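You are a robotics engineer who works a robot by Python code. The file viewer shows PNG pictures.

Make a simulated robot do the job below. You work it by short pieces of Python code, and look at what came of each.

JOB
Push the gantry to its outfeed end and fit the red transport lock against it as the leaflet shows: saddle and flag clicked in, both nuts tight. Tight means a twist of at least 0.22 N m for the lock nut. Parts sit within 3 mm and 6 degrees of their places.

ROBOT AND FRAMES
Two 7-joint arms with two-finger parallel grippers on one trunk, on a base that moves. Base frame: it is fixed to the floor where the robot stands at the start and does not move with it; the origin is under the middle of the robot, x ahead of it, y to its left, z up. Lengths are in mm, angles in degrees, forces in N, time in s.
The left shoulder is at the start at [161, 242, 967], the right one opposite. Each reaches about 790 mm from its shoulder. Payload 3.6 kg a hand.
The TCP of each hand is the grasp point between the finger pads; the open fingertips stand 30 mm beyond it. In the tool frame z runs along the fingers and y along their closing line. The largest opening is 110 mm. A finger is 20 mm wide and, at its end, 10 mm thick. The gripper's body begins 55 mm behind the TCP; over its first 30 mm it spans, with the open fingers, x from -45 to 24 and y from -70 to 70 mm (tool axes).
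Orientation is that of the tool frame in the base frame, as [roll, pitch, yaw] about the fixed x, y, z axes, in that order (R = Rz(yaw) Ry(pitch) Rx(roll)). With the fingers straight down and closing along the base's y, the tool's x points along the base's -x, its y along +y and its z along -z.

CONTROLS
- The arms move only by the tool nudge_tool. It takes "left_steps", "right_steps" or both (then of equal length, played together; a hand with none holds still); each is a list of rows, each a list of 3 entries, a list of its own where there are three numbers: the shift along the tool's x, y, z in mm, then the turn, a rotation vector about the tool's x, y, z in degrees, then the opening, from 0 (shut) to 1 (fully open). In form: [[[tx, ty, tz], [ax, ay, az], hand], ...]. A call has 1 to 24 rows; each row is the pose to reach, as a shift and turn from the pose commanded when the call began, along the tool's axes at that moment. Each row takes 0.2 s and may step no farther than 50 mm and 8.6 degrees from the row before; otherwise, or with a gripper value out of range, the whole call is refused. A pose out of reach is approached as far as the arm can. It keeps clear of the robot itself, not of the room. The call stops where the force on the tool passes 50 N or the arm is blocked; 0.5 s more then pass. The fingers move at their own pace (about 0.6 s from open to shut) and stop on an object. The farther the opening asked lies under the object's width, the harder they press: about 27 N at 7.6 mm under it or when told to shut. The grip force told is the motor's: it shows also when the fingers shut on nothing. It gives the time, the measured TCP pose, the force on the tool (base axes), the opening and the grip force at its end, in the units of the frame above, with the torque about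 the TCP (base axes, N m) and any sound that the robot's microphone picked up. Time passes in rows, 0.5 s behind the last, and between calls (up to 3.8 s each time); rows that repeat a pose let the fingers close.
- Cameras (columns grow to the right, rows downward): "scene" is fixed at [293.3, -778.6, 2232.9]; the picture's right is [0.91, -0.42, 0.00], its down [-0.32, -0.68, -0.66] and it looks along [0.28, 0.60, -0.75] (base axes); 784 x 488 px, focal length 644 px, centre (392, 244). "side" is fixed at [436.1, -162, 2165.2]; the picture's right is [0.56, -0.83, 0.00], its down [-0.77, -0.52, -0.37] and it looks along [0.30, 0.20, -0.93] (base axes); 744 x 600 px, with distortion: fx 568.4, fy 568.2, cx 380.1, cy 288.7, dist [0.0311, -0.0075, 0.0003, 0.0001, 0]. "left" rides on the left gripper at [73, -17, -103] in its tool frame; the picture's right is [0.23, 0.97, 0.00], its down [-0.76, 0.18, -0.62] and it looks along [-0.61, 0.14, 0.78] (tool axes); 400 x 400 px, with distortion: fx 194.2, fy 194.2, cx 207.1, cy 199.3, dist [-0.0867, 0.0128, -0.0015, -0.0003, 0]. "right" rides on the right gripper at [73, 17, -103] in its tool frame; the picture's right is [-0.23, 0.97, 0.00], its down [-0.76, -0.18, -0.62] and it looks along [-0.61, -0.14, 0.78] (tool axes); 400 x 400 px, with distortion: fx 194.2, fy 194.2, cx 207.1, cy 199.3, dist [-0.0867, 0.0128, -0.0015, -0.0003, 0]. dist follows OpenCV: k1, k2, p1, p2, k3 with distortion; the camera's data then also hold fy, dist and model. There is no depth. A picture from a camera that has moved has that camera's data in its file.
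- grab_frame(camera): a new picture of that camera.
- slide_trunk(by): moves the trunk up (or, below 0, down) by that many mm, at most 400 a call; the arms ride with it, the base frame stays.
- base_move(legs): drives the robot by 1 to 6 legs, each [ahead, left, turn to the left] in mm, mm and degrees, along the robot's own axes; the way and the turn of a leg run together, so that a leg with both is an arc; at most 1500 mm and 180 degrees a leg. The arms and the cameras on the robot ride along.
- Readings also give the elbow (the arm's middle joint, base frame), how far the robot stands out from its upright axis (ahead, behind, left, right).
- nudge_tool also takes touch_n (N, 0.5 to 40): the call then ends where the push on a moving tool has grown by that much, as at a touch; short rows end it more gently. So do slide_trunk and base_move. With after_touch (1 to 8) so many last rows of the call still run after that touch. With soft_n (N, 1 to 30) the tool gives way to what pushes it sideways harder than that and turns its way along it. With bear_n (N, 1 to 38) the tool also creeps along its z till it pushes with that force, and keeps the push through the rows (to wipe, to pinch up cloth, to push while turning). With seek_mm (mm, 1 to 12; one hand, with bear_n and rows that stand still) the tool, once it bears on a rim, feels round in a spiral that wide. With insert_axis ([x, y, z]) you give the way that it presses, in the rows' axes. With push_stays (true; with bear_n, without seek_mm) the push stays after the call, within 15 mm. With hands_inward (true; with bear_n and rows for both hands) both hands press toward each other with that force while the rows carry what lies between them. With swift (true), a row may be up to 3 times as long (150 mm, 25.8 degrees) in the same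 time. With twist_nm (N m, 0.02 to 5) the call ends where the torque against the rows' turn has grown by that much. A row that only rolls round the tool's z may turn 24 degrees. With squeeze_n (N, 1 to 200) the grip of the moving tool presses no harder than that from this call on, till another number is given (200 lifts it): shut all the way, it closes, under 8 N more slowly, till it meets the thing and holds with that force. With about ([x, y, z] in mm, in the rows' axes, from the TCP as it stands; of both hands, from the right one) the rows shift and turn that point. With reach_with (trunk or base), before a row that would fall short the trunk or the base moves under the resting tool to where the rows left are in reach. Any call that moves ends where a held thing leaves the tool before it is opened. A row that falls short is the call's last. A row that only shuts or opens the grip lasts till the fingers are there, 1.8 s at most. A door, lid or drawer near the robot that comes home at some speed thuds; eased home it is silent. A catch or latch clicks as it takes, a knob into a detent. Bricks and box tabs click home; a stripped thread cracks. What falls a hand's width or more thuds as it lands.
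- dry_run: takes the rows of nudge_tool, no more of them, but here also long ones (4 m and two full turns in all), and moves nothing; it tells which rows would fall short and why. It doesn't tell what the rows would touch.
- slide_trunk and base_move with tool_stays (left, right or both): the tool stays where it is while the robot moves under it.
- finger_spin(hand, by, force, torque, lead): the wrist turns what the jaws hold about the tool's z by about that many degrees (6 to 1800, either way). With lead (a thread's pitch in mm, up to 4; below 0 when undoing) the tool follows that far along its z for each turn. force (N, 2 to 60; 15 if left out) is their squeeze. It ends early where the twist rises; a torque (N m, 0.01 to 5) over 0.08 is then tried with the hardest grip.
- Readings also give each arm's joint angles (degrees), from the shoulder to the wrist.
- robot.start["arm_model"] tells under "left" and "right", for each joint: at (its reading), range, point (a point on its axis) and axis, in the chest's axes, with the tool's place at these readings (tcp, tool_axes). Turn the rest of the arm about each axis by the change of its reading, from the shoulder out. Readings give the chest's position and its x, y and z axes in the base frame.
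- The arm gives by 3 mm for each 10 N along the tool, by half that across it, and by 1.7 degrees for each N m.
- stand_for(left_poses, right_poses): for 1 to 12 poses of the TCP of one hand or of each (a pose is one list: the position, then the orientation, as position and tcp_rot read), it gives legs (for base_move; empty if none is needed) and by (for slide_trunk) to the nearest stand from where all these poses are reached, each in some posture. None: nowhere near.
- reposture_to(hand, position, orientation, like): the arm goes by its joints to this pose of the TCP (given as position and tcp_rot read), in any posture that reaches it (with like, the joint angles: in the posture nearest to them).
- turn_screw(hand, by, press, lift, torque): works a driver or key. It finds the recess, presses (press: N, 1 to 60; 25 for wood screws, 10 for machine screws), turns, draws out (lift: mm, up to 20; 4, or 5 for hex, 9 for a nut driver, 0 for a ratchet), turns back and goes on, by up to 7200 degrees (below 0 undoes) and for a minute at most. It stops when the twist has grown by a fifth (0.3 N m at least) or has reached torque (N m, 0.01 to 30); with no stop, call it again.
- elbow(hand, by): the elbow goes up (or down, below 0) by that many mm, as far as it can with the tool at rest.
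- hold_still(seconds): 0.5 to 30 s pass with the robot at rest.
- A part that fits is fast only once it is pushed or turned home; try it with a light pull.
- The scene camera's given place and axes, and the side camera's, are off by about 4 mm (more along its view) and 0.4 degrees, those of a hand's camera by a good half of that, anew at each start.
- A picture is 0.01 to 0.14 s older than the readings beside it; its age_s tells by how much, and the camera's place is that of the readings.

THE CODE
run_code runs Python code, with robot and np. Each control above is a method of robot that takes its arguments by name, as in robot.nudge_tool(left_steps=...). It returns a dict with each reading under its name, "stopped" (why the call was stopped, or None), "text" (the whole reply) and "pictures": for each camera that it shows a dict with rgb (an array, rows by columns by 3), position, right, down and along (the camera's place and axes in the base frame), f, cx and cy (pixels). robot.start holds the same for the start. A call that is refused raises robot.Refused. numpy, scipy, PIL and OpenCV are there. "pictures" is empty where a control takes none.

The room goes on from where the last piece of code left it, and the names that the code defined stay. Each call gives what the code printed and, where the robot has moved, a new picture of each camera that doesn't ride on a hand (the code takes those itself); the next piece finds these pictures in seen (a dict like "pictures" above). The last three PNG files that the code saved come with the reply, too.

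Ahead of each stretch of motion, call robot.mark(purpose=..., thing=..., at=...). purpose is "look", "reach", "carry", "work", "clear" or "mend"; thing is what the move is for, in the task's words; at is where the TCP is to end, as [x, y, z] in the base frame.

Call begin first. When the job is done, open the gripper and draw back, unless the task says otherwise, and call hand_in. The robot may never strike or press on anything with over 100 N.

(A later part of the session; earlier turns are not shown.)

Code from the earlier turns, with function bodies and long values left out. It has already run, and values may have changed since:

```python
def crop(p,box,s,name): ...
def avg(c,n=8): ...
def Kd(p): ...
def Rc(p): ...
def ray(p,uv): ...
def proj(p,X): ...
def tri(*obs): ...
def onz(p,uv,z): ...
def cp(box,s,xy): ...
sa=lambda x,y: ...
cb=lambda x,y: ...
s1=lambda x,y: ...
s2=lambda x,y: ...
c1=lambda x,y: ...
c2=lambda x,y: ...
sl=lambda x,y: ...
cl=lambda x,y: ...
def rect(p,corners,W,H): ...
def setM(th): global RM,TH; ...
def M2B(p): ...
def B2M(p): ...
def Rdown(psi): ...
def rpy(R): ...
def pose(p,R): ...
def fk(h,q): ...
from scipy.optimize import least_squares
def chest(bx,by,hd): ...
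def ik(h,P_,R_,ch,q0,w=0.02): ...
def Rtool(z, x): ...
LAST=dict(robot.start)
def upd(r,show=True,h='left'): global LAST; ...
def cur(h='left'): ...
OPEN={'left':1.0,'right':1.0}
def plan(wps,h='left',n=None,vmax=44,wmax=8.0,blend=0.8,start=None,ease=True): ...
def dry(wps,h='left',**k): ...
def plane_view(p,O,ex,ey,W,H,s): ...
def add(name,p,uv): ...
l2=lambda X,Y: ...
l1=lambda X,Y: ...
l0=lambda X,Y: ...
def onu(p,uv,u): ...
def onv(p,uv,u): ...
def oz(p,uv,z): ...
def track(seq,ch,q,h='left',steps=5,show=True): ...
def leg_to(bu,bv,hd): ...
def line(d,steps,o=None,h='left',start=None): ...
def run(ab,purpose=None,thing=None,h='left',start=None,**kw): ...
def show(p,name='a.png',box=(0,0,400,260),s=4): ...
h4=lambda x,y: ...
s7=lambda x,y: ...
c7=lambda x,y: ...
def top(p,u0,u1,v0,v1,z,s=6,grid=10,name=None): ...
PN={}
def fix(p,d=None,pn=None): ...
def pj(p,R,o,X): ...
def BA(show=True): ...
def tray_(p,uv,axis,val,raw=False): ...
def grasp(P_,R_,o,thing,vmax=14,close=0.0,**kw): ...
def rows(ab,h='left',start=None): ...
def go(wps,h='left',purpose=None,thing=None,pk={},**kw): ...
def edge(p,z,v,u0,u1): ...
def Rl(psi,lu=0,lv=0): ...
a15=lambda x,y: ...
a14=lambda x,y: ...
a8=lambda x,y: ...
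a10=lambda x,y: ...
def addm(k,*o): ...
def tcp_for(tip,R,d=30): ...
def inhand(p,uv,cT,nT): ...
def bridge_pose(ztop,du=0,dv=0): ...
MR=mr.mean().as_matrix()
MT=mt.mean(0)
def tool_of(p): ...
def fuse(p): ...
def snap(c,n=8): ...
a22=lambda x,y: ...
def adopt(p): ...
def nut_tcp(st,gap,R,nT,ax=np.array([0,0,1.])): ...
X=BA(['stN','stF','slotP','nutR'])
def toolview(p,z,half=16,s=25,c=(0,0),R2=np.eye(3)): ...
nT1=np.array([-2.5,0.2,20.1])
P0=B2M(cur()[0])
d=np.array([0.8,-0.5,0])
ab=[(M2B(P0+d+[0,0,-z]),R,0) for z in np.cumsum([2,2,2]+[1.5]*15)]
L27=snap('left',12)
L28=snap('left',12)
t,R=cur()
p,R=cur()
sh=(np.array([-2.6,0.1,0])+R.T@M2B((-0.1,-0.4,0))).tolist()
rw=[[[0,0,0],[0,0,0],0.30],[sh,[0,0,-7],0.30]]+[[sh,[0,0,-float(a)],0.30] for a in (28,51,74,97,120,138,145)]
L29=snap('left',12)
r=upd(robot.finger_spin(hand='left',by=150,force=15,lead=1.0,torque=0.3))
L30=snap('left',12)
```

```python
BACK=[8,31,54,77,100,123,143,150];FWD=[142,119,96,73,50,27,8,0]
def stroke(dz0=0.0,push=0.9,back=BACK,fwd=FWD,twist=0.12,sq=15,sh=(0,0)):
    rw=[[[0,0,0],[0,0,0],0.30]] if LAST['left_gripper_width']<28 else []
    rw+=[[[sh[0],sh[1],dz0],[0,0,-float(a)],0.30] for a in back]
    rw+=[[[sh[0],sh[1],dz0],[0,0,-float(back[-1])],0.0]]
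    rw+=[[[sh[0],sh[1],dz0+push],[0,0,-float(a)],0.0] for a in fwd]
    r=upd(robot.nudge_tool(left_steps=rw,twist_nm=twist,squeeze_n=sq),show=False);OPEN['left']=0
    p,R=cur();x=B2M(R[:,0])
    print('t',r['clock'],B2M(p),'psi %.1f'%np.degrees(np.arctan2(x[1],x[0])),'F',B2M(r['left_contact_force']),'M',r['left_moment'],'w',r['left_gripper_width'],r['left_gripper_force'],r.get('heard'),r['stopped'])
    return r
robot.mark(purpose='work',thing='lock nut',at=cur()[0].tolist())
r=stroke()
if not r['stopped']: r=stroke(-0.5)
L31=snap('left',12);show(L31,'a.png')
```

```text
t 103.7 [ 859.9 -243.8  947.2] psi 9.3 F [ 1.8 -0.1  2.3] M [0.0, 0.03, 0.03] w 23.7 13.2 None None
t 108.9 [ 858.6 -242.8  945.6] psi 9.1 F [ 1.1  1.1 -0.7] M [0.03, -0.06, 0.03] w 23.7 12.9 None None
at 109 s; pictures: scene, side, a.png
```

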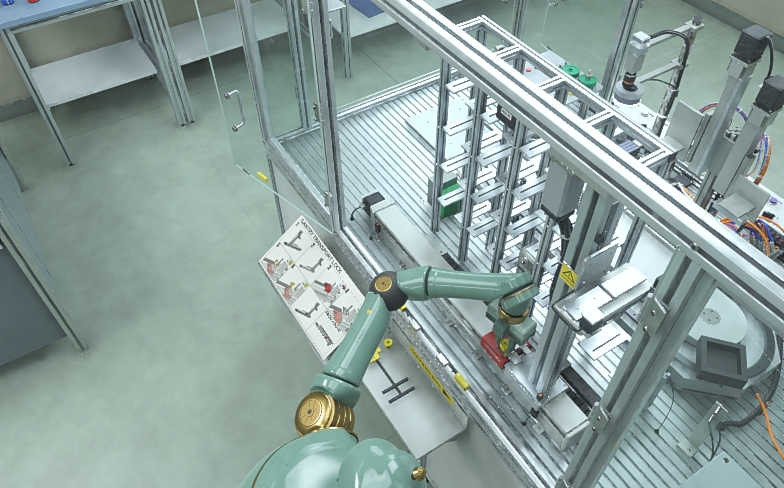

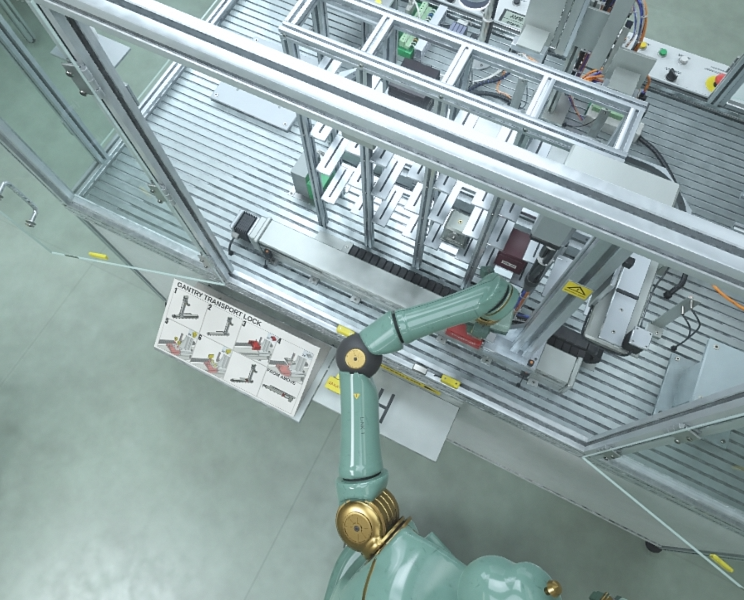

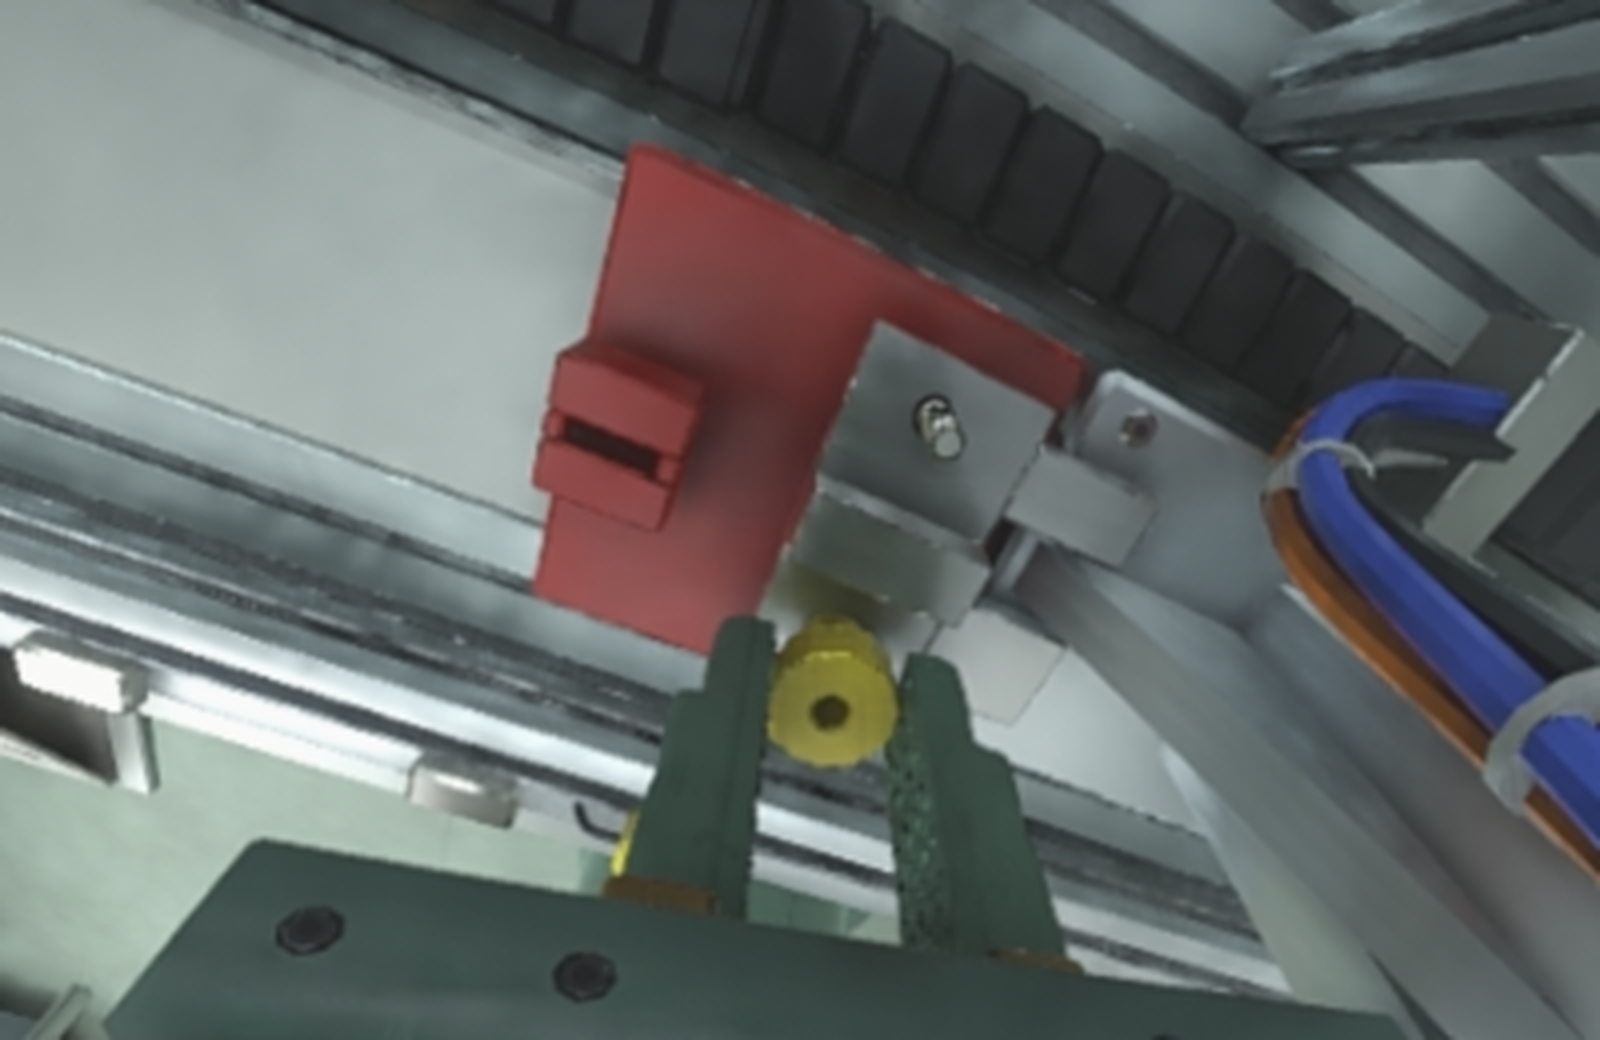

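```python
def dark_centre(p,uv,r=6):
    g=p['rgb'].astype(float)[...,:2].mean(2);c=np.array(uv,float)
    for _ in range(5):
        ys,xs=np.mgrid[0:400,0:400];m=(xs-c[0])**2+(ys-c[1])**2<=r*r
        th=(np.percentile(g[m],90)+np.percentile(g[m],10))/2;w=np.clip(th-g,0,None)*m;w=np.minimum(w,w.max()*.5);c=np.array([(w*xs).sum(),(w*ys).sum()])/w.sum()
    return c
def pnp(p,d):
    P3=np.array([X[k] for k in d]);uv=np.array([h4(*d[k]) for k in d])
    s=least_squares(lambda x:np.r_[x/([.6]*3+[.08]*3),(proj(fix(p,pn=x),P3)-uv).ravel()/.3],np.zeros(6));PN[id(p)]=s.x;return np.abs(s.fun[6:]).max()*.3
def nut_h(p,uv,st):
    o,v=ray(fix(p),dark_centre(p,h4(*uv),7));o=B2M(o);v=B2M(v);s=((st[:2]-o[:2])@v[:2])/(v[:2]@v[:2]);return o+v*s
stN=B2M(X['stN']);stF=B2M(X['stF'])
for p,d,uv in [(L28,{'slotP':(632,436),'sadA':(674,144),'sadB':(534,573),'screwF':(1139,462),'stF':(962,465),'ysw1':(609,853)},(829,719)),
 (L30,{'slotP':(606,443),'sadA':(620,148),'sadB':(532,593),'screwF':(1131,416),'stF':(937,432),'ysw1':(724,888)},(829,707)),
 (L31,{'slotP':(611,447),'sadA':(629,149),'sadB':(532,594),'screwF':(1137,428),'stF':(946,442)},(830,712))]:
    print(round(pnp(p,d),2),nut_h(p,uv,stN));adopt(p)
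```

```text
16.3 [ 860.5 -246.2  930.1]
hand at [ 863.1 -245.   950. ]
0.45 [ 859.4 -244.3  928.5]
hand at [ 859.1 -245.   947.6]
1.0 [ 859.2 -243.8  927.2]
hand at [ 859.6 -243.8  945.9]
at 109 s; pictures: none, as the robot has not moved
```

```python
for i in range(5):
    r=stroke(-0.4,0.8)
    if r['stopped'] or r['left_moment'][2]>0.09 or r.get('heard'): break
L32=snap('left',12);show(L32,'a.png')
```

```text
t 114.0 [ 858.4 -242.7  945.1] psi 8.8 F [-2.5  1.   0.3] M [-0.09, -0.02, 0.01] w 23.7 13.5 None None
t 119.0 [ 859.  -243.1  944.7] psi 9.2 F [-2.2  1.6  0.3] M [-0.01, 0.05, 0.03] w 23.7 13.0 None None
t 123.8 [ 859.1 -243.1  944.7] psi 8.8 F [-1.4  1.9  2.3] M [0.0, 0.08, 0.03] w 23.7 13.3 None None
t 129.2 [ 859.2 -243.6  942.7] psi 8.9 F [ 2.1  1.5 -0.7] M [-0.04, -0.02, 0.04] w 23.7 13.5 None None
t 134.2 [ 859.4 -243.6  942.9] psi 9.0 F [ 1.2 -0.7  0.2] M [0.04, 0.0, 0.03] w 23.7 13.1 None None
at 134 s; pictures: scene, side, a.png
```

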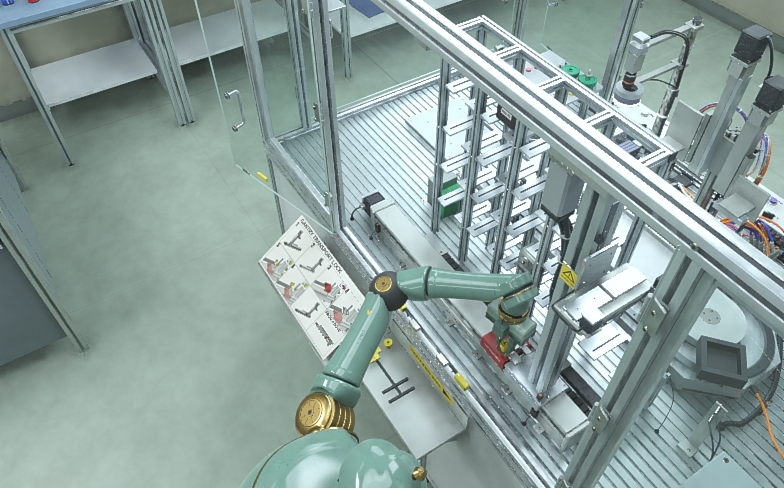

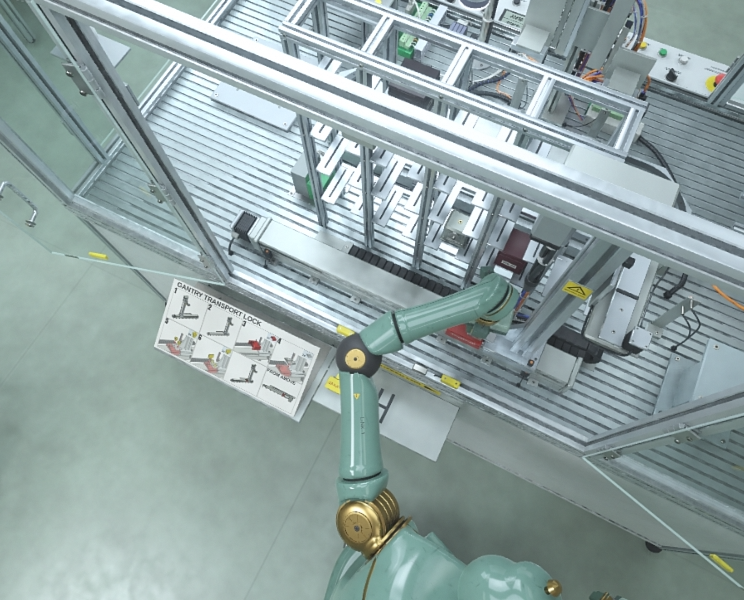

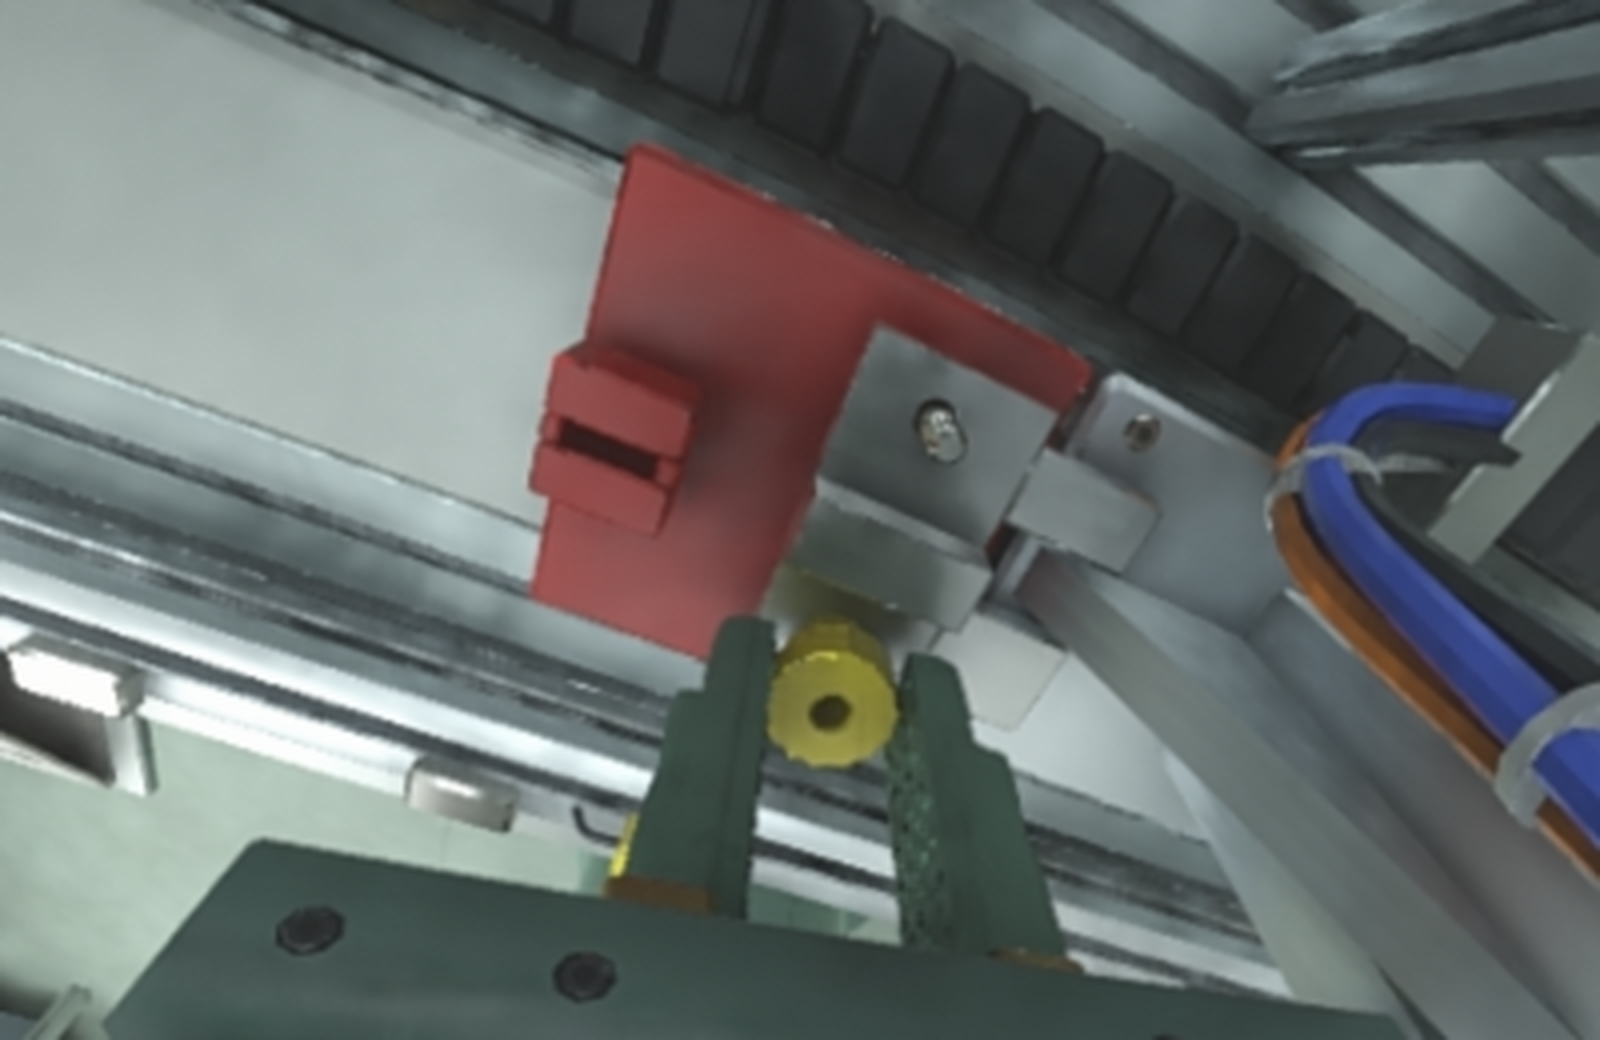

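```python
print(round(pnp(L32,{'slotP':(608,450),'sadA':(627,149),'sadB':(529,597),'screwF':(1141,432),'stF':(947,446)}),2),nut_h(L32,(830,712),stN));adopt(L32)
for i in range(5):
    r=stroke(-0.6,0.7)
    if r['stopped'] or r['left_moment'][2]>0.09 or r.get('heard'): break
L33=snap('left',12);show(L33,'a.png')
```

```text
1.27 [ 859.2 -243.8  925.1]
hand at [ 859.6 -243.8  943.9]
t 139.3 [ 860.7 -243.   944.5] psi 24.5 F [-0.2  0.8  0.2] M [0.04, 0.04, -0.15] w 23.8 12.8 None stopped in row 18 (left hand): the torque grew by the amount asked; the commanded pose is now the measured one
at 139 s; pictures: scene, side, a.png
```

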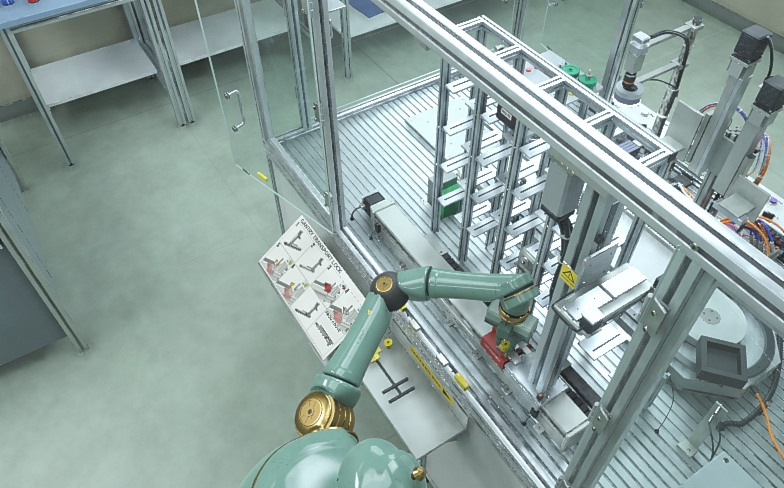

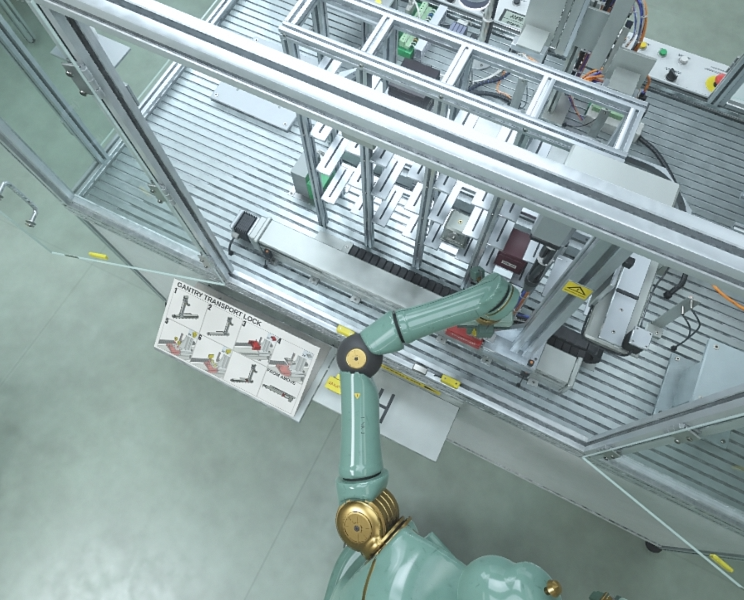

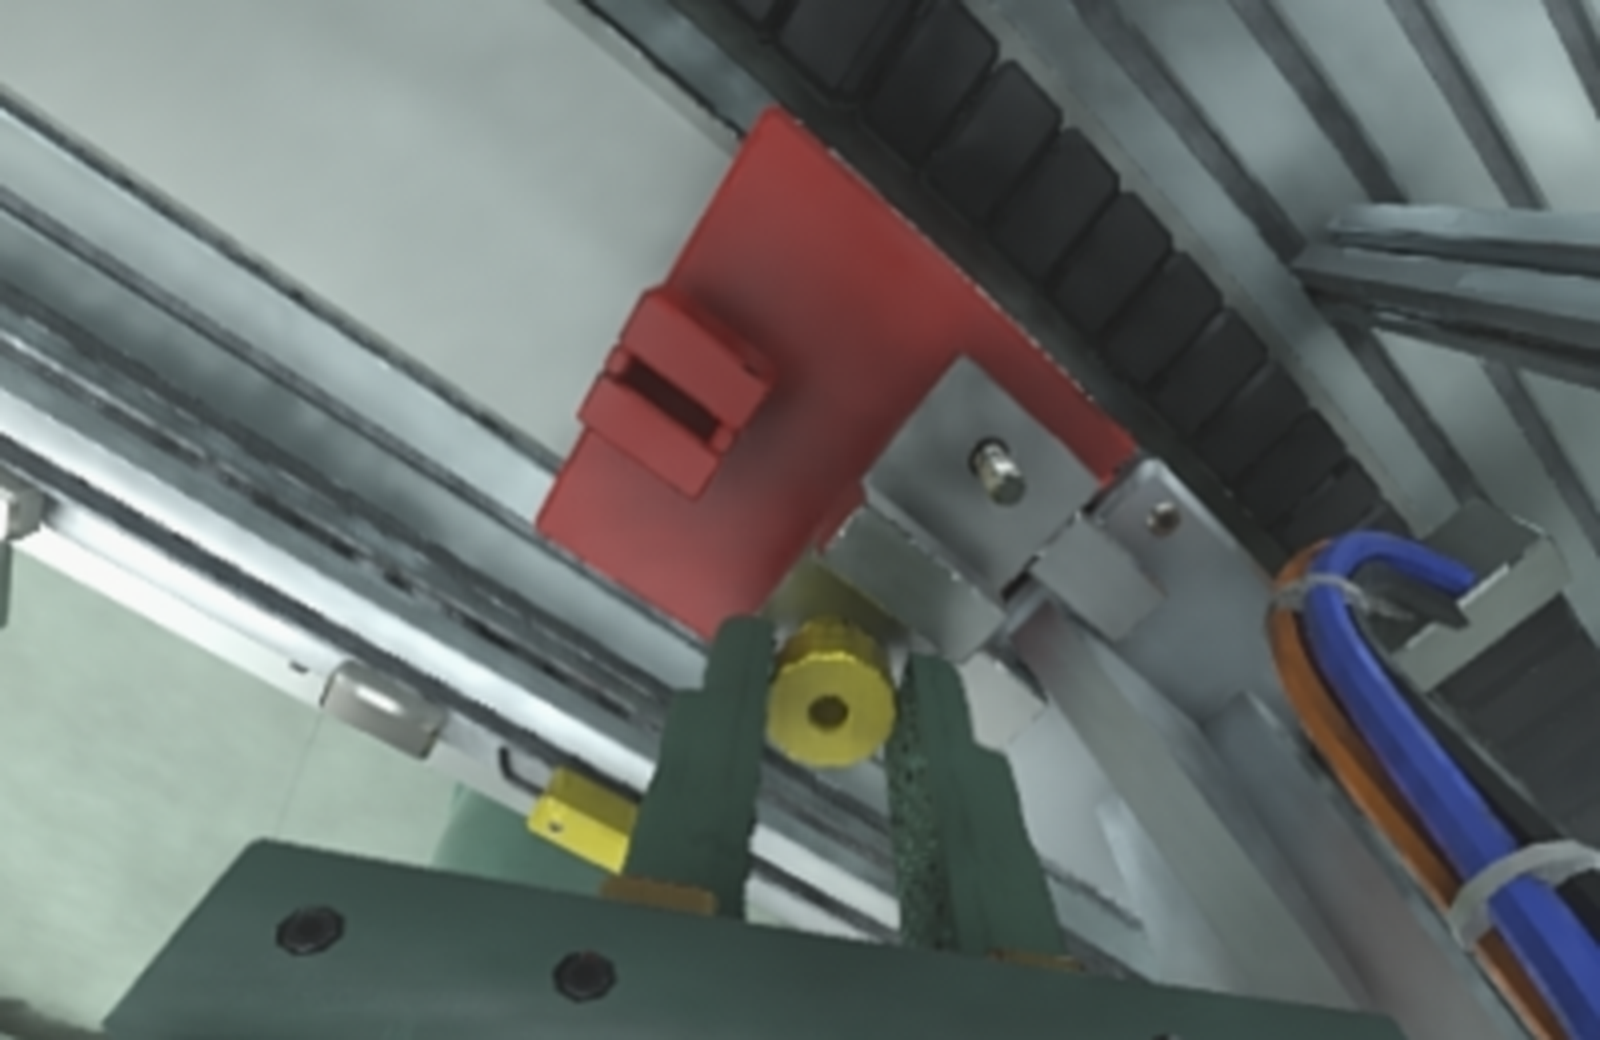

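```python
def tight(a,n=3,twist=0.5,pre=False):
    rw=([[[0,0,0],[0,0,0],0.0]] if pre else [])+[[[0,0,0],[0,0,float(x)],0.0] for x in np.linspace(0,a,n+1)[1:]]
    r=upd(robot.nudge_tool(left_steps=rw,twist_nm=twist,squeeze_n=200),show=False)
    p,R=cur();x=B2M(R[:,0])
    print('t',r['clock'],B2M(p),'psi %.1f'%np.degrees(np.arctan2(x[1],x[0])),'F',B2M(r['left_contact_force']),'M',r['left_moment'],'w',r['left_gripper_width'],r['left_gripper_force'],r.get('heard'),r['stopped']);return r
r=tight(6,3,pre=True)
if r['left_moment'][2]<0.24 and not r['stopped']: r=tight(5,3,0.2)
```

```text
t 140.5 [ 860.5 -243.1  944.5] psi 19.5 F [ 0.8 -0.2 -0.3] M [0.08, 0.03, 0.22] w 23.5 26.2 None None
t 141.4 [ 860.7 -243.   944.5] psi 14.4 F [ 1.3 -1.7  0.3] M [-0.01, -0.03, 0.26] w 23.5 25.9 None None
at 141 s; pictures: scene, side
```

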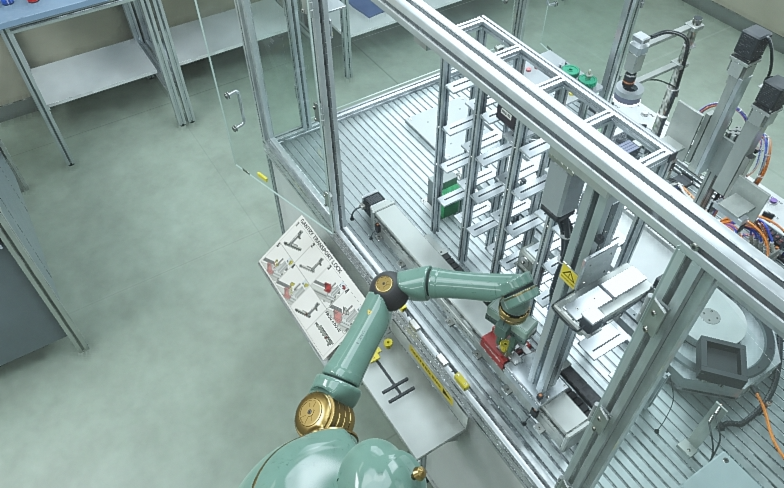

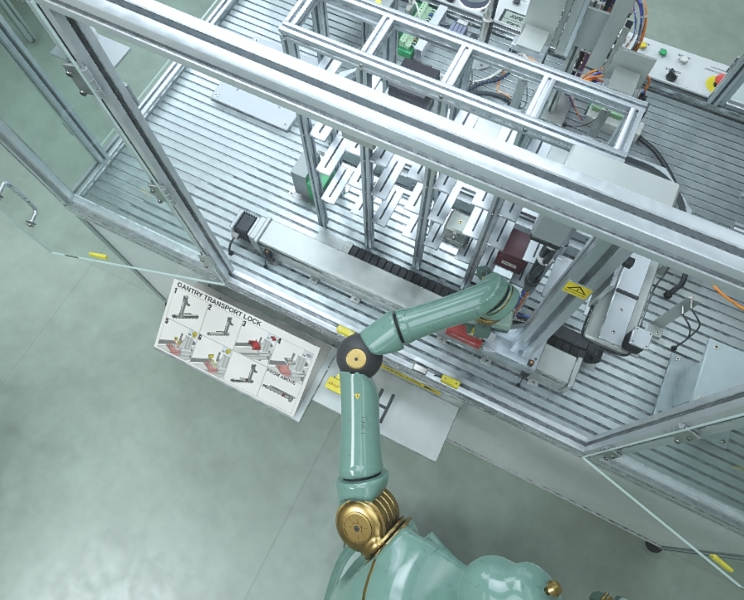

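```python
r=tight(8,4,0.15)
L34=snap('left',12);show(L34,'a.png')
```

```text
t 142.4 [ 860.9 -243.2  944.5] psi 6.6 F [ 0.7 -1.5 -0.5] M [-0.07, -0.02, 0.38] w 23.4 26.4 None None
at 142 s; pictures: scene, side, a.png
```

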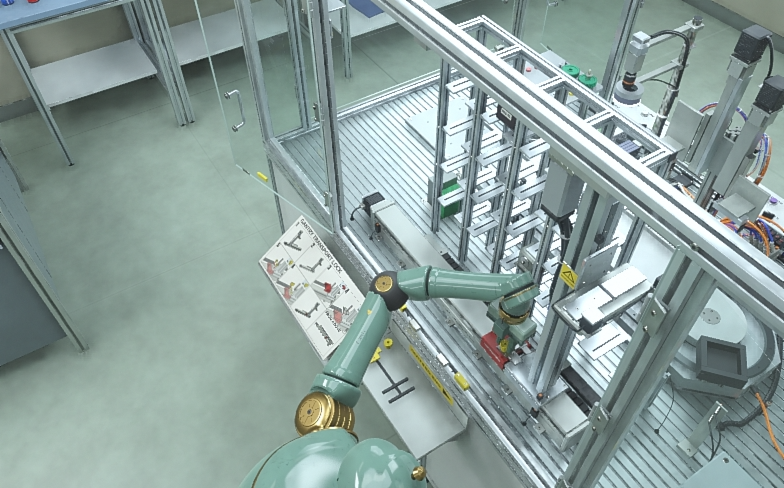

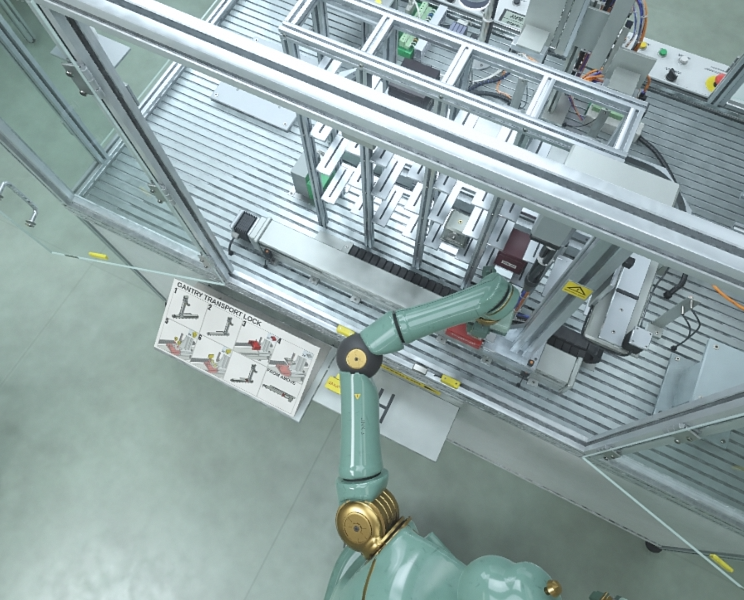

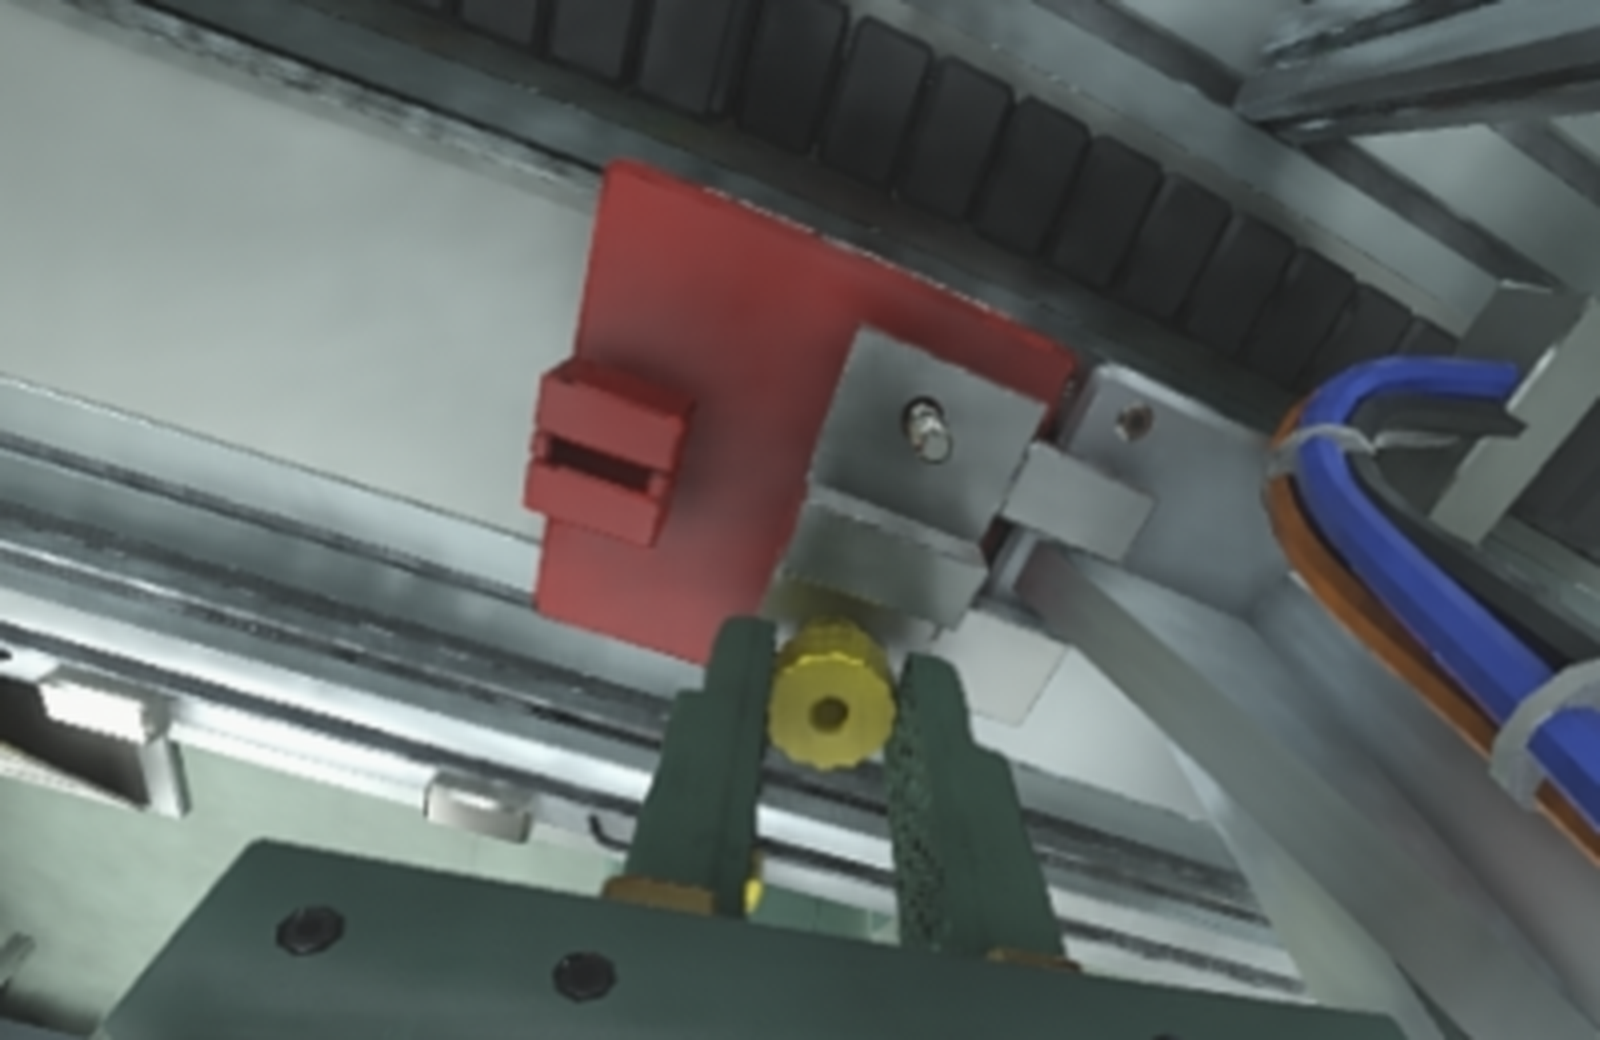

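```python
def chest_now(): return np.array(LAST['chest position'],float),np.array(LAST['chest axes']).T
NL=B2M(X['nutL']);print(NL,B2M(X['leafTR']))
def handpts(w):
    P=[]
    def box(x0,x1,y0,y1,z0,z1):
        for x in np.linspace(x0,x1,7):
            for y in np.linspace(y0,y1,13):
                for z in np.linspace(z0,z1,5):P.append((x,y,z))
    box(-24,24,-58,58,-115,-55);box(-45,-24,-16,16,-105,-55)
    for s in(-1,1):box(-10,10,s*w/2,s*(w/2+10),10,30);box(-12,12,s*w/2,s*(w/2+19),-55,10)
    for a in np.linspace(-14,14,3):
        for b in np.linspace(-14,14,3):
            for c in (-28,0):P.append(tuple(MT+MR@np.array([a,b,c])))
    for a in np.linspace(0,6.28,36):
        for z,rr in ((-125,37),(-150,38),(-190,43)):P.append((rr*np.cos(a),rr*np.sin(a),z))
    return np.array(P)
def world(P_,R_,w): return np.array(P_)+handpts(w)@(RM.T@R_).T
def tray_clear(P_,R_,w):
    W=world(P_,R_,w);wall=np.where(W[:,2]<772,727.5,731.5)-W[:,0];wall=np.maximum(wall,W[:,2]-860)
    lz=np.where(W[:,0]<684,707+(W[:,0]-519)*.685,820);lf=np.maximum(77-W[:,1],(W[:,2]-lz)*.82)
    return round(wall.min(),1),round(lf.min(),1),round(W[:,2].min()-700,1)
for psi,lu,lv in [(170,-9,-5.5),(160,-9,-5.5),(165,-8,-5),(150,-9,-5)]:
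    R_=Rl(psi,lu,lv);P_=tcp_for(NL+[0,0,-5.5],R_,25);print(psi,tray_clear(P_,R_,40))
    track([('a',(780,-150,975),Rl(60,-6,0)),('b',(680,-30,900),Rl(130,-9,-4)),('c',P_,R_)],chest_now(),np.array(LAST['left_joint angles']))
```

```text
[692.1  19.1 726.6] [682.8  77.2 820.4]
170 (np.float64(5.5), np.float64(4.4), np.float64(11.2))
a [ 157.5   72.6 -104.5  103.  -131.1  141.9   55.4] 0.0 elbow [ 580.5   40.  1039.8]
b [ 149.8  105.6  -91.7  126.1 -161.5  164.    94.7] 0.0 elbow [458.4 104.2 928.3]
c [ 161.4  124.4 -122.6  124.6 -164.   132.8  142.8] 0.0 elbow [399.9  85.9 836. ]
160 (np.float64(4.8), np.float64(3.1), np.float64(10.8))
a [ 157.5   72.6 -104.5  103.  -131.1  141.9   55.4] 0.0 elbow [ 580.5   40.  1039.8]
b [ 149.8  105.6  -91.7  126.1 -161.5  164.    94.7] 0.0 elbow [458.4 104.2 928.3]
c [ 161.4  124.4 -122.6  124.6 -164.   132.8  132.8] 0.0 elbow [399.9  85.9 836. ]
165 (np.float64(3.4), np.float64(2.8), np.float64(11.5))
a [ 157.5   72.6 -104.5  103.  -131.1  141.9   55.4] 0.0 elbow [ 580.5   40.  1039.8]
b [ 149.8  105.6  -91.7  126.1 -161.5  164.    94.7] 0.0 elbow [458.4 104.2 928.3]
c [ 162.   123.9 -122.9  123.7 -164.   134.1  136.9] 0.0 elbow [403.1  86.1 836.7]
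150 (np.float64(3.0), np.float64(2.9), np.float64(10.7))
a [ 157.5   72.6 -104.5  103.  -131.1  141.9   55.4] 0.0 elbow [ 580.5   40.  1039.8]
b [ 149.8  105.6  -91.7  126.1 -161.5  164.    94.7] 0.0 elbow [458.4 104.2 928.3]
c [ 161.9  124.8 -122.6  124.4 -164.   133.2  122.2] 0.0 elbow [399.8  85.  834.1]
at 142 s; pictures: none, as the robot has not moved
```

```python
Rg=Rl(178,-9,-4);Pg=tcp_for(NL+[0,0,-5.5],Rg,25);print(tray_clear(Pg,Rg,40))
p,R=cur();P0=B2M(p)
wp=[(P0+[0,0,25],R,.33),((835,-210,985),Rl(25,-3,0),.34),((750,-110,965),Rl(85,-8,0),.36),((672,-20,890),Rl(145,-9,-1),.36),(tcp_for(NL+[-6,-6,-5.5],Rg,75),Rg,.36)]
ab=dry(wp,wmax=8.3)
for p_,R_,o in ab: print(B2M(p_),tray_clear(B2M(p_),R_,40)[:2])
dry(wp+[(Pg,Rg,.36)],wmax=10);
```

```text
(np.float64(7.1), np.float64(4.6), np.float64(12.4))
24 rows: every row is in reach
[ 859.1 -240.8  953.7] (np.float64(63.7), np.float64(256.9))
[ 853.2 -233.2  969.3] (np.float64(79.0), np.float64(248.2))
[ 843.  -220.4  978.8] (np.float64(88.1), np.float64(229.4))
[ 831.9 -206.6  982.2] (np.float64(91.0), np.float64(216.6))
[ 820.7 -193.2  981.4] (np.float64(89.7), np.float64(208.3))
[ 809.4 -179.9  979. ] (np.float64(86.8), np.float64(197.5))
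[ 798.2 -166.7  976.3] (np.float64(83.7), np.float64(187.7))
[ 786.5 -153.   973.6] (np.float64(80.5), np.float64(179.1))
[ 775.3 -139.8  970.9] (np.float64(77.5), np.float64(171.6))
[ 764.1 -126.6  968.1] (np.float64(74.4), np.float64(165.1))
[ 753.  -113.6  964. ] (np.float64(70.2), np.float64(159.6))
[ 742.3 -101.2  957. ] (np.float64(63.0), np.float64(154.7))
[731.9 -89.2 947.6] (np.float64(53.4), np.float64(146.6))
[721.2 -76.8 937.3] (np.float64(43.0), np.float64(130.8))
[710.8 -64.8 927.3] (np.float64(34.8), np.float64(114.4))
[700.5 -52.9 917.4] (np.float64(29.6), np.float64(98.5))
[690.2 -41.  907.4] (np.float64(20.5), np.float64(83.2))
[680.7 -29.4 896.4] (np.float64(19.2), np.float64(69.0))
[674.6 -19.5 881.4] (np.float64(24.5), np.float64(57.1))
[673.  -11.4 860.2] (np.float64(30.1), np.float64(47.7))
[673.3  -4.6 837.5] (np.float64(34.3), np.float64(40.4))
[673.9   2.2 814.6] (np.float64(20.1), np.float64(33.9))
[674.2   6.2 801. ] (np.float64(20.6), np.float64(30.4))
[674.3   7.9 795. ] (np.float64(20.9), np.float64(29.0))
21 rows: every row is in reach
at 142 s; pictures: scene, side
```

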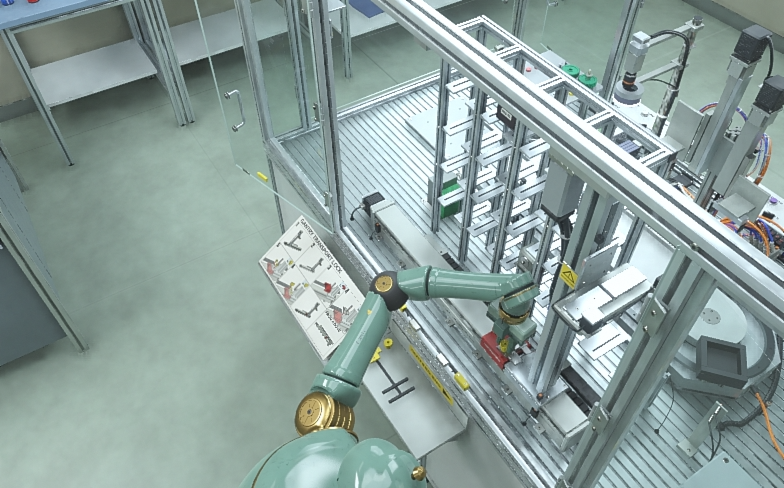

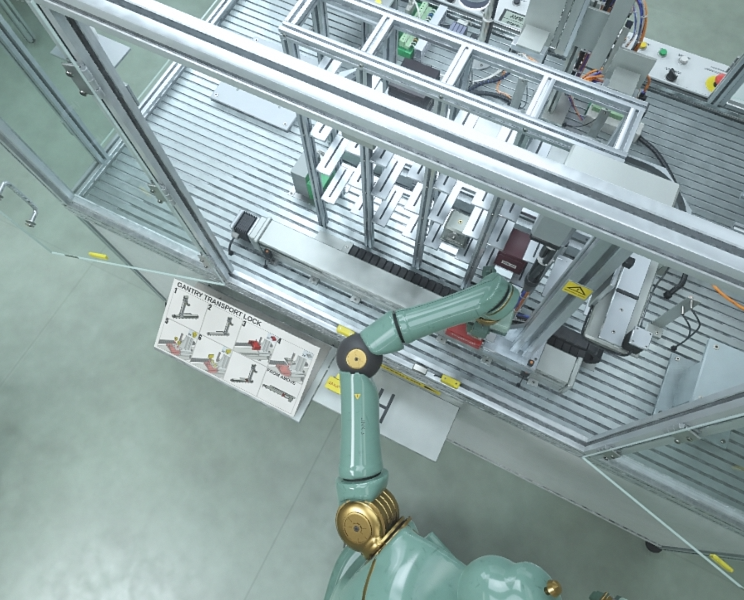

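```python
p,R=cur();P0=B2M(p)
run([(p,R,.32),(p+[0,0,7],R,.32),(p+M2B((-1,2,22)),R,.32),(p+M2B((-8,12,34)),R,.32)],'clear','lock nut')
L35=snap('left',8);show(L35,'b.png')
go(wp[1:],purpose='reach',thing='lock nut',pk=dict(wmax=8.2))
L36=snap('left',16);show(L36,'a.png')
```

```text
stopped: None | t 143.8 | M pos [ 850.3 -232.3  978.4] | z [-0.005, -0.001, -1.0] x [0.994, 0.106, -0.005]
  F(M) [ 0.4 -0.5  0.2] Mom [-0.02, -0.01, -0.01] w 35.8 gf 0.1 q [151.4, 50.6, -109.6, 78.7, -117.3, 132.1, 4.1] elb [ 638.5  -51.  1085.9]
  extra {"left joints allow a turn about the tool's z of": [180.0, -190.0]}
stopped: None | t 149.0 | M pos [676.3   9.3 796.2] | z [0.16, 0.067, -0.985] x [-0.987, 0.038, -0.158]
  F(M) [ 0.5  0.3 -0.5] Mom [-0.03, 0.0, -0.05] w 38.6 gf 0.1 q [138.0, 118.5, -100.6, 127.6, -143.4, 123.4, 163.2] elb [391.4 109.1 902.8]
  extra {"left joints allow a turn about the tool's z of": [360.0, -20.0]}
at 149 s; pictures: scene, side, b.png, a.png
```

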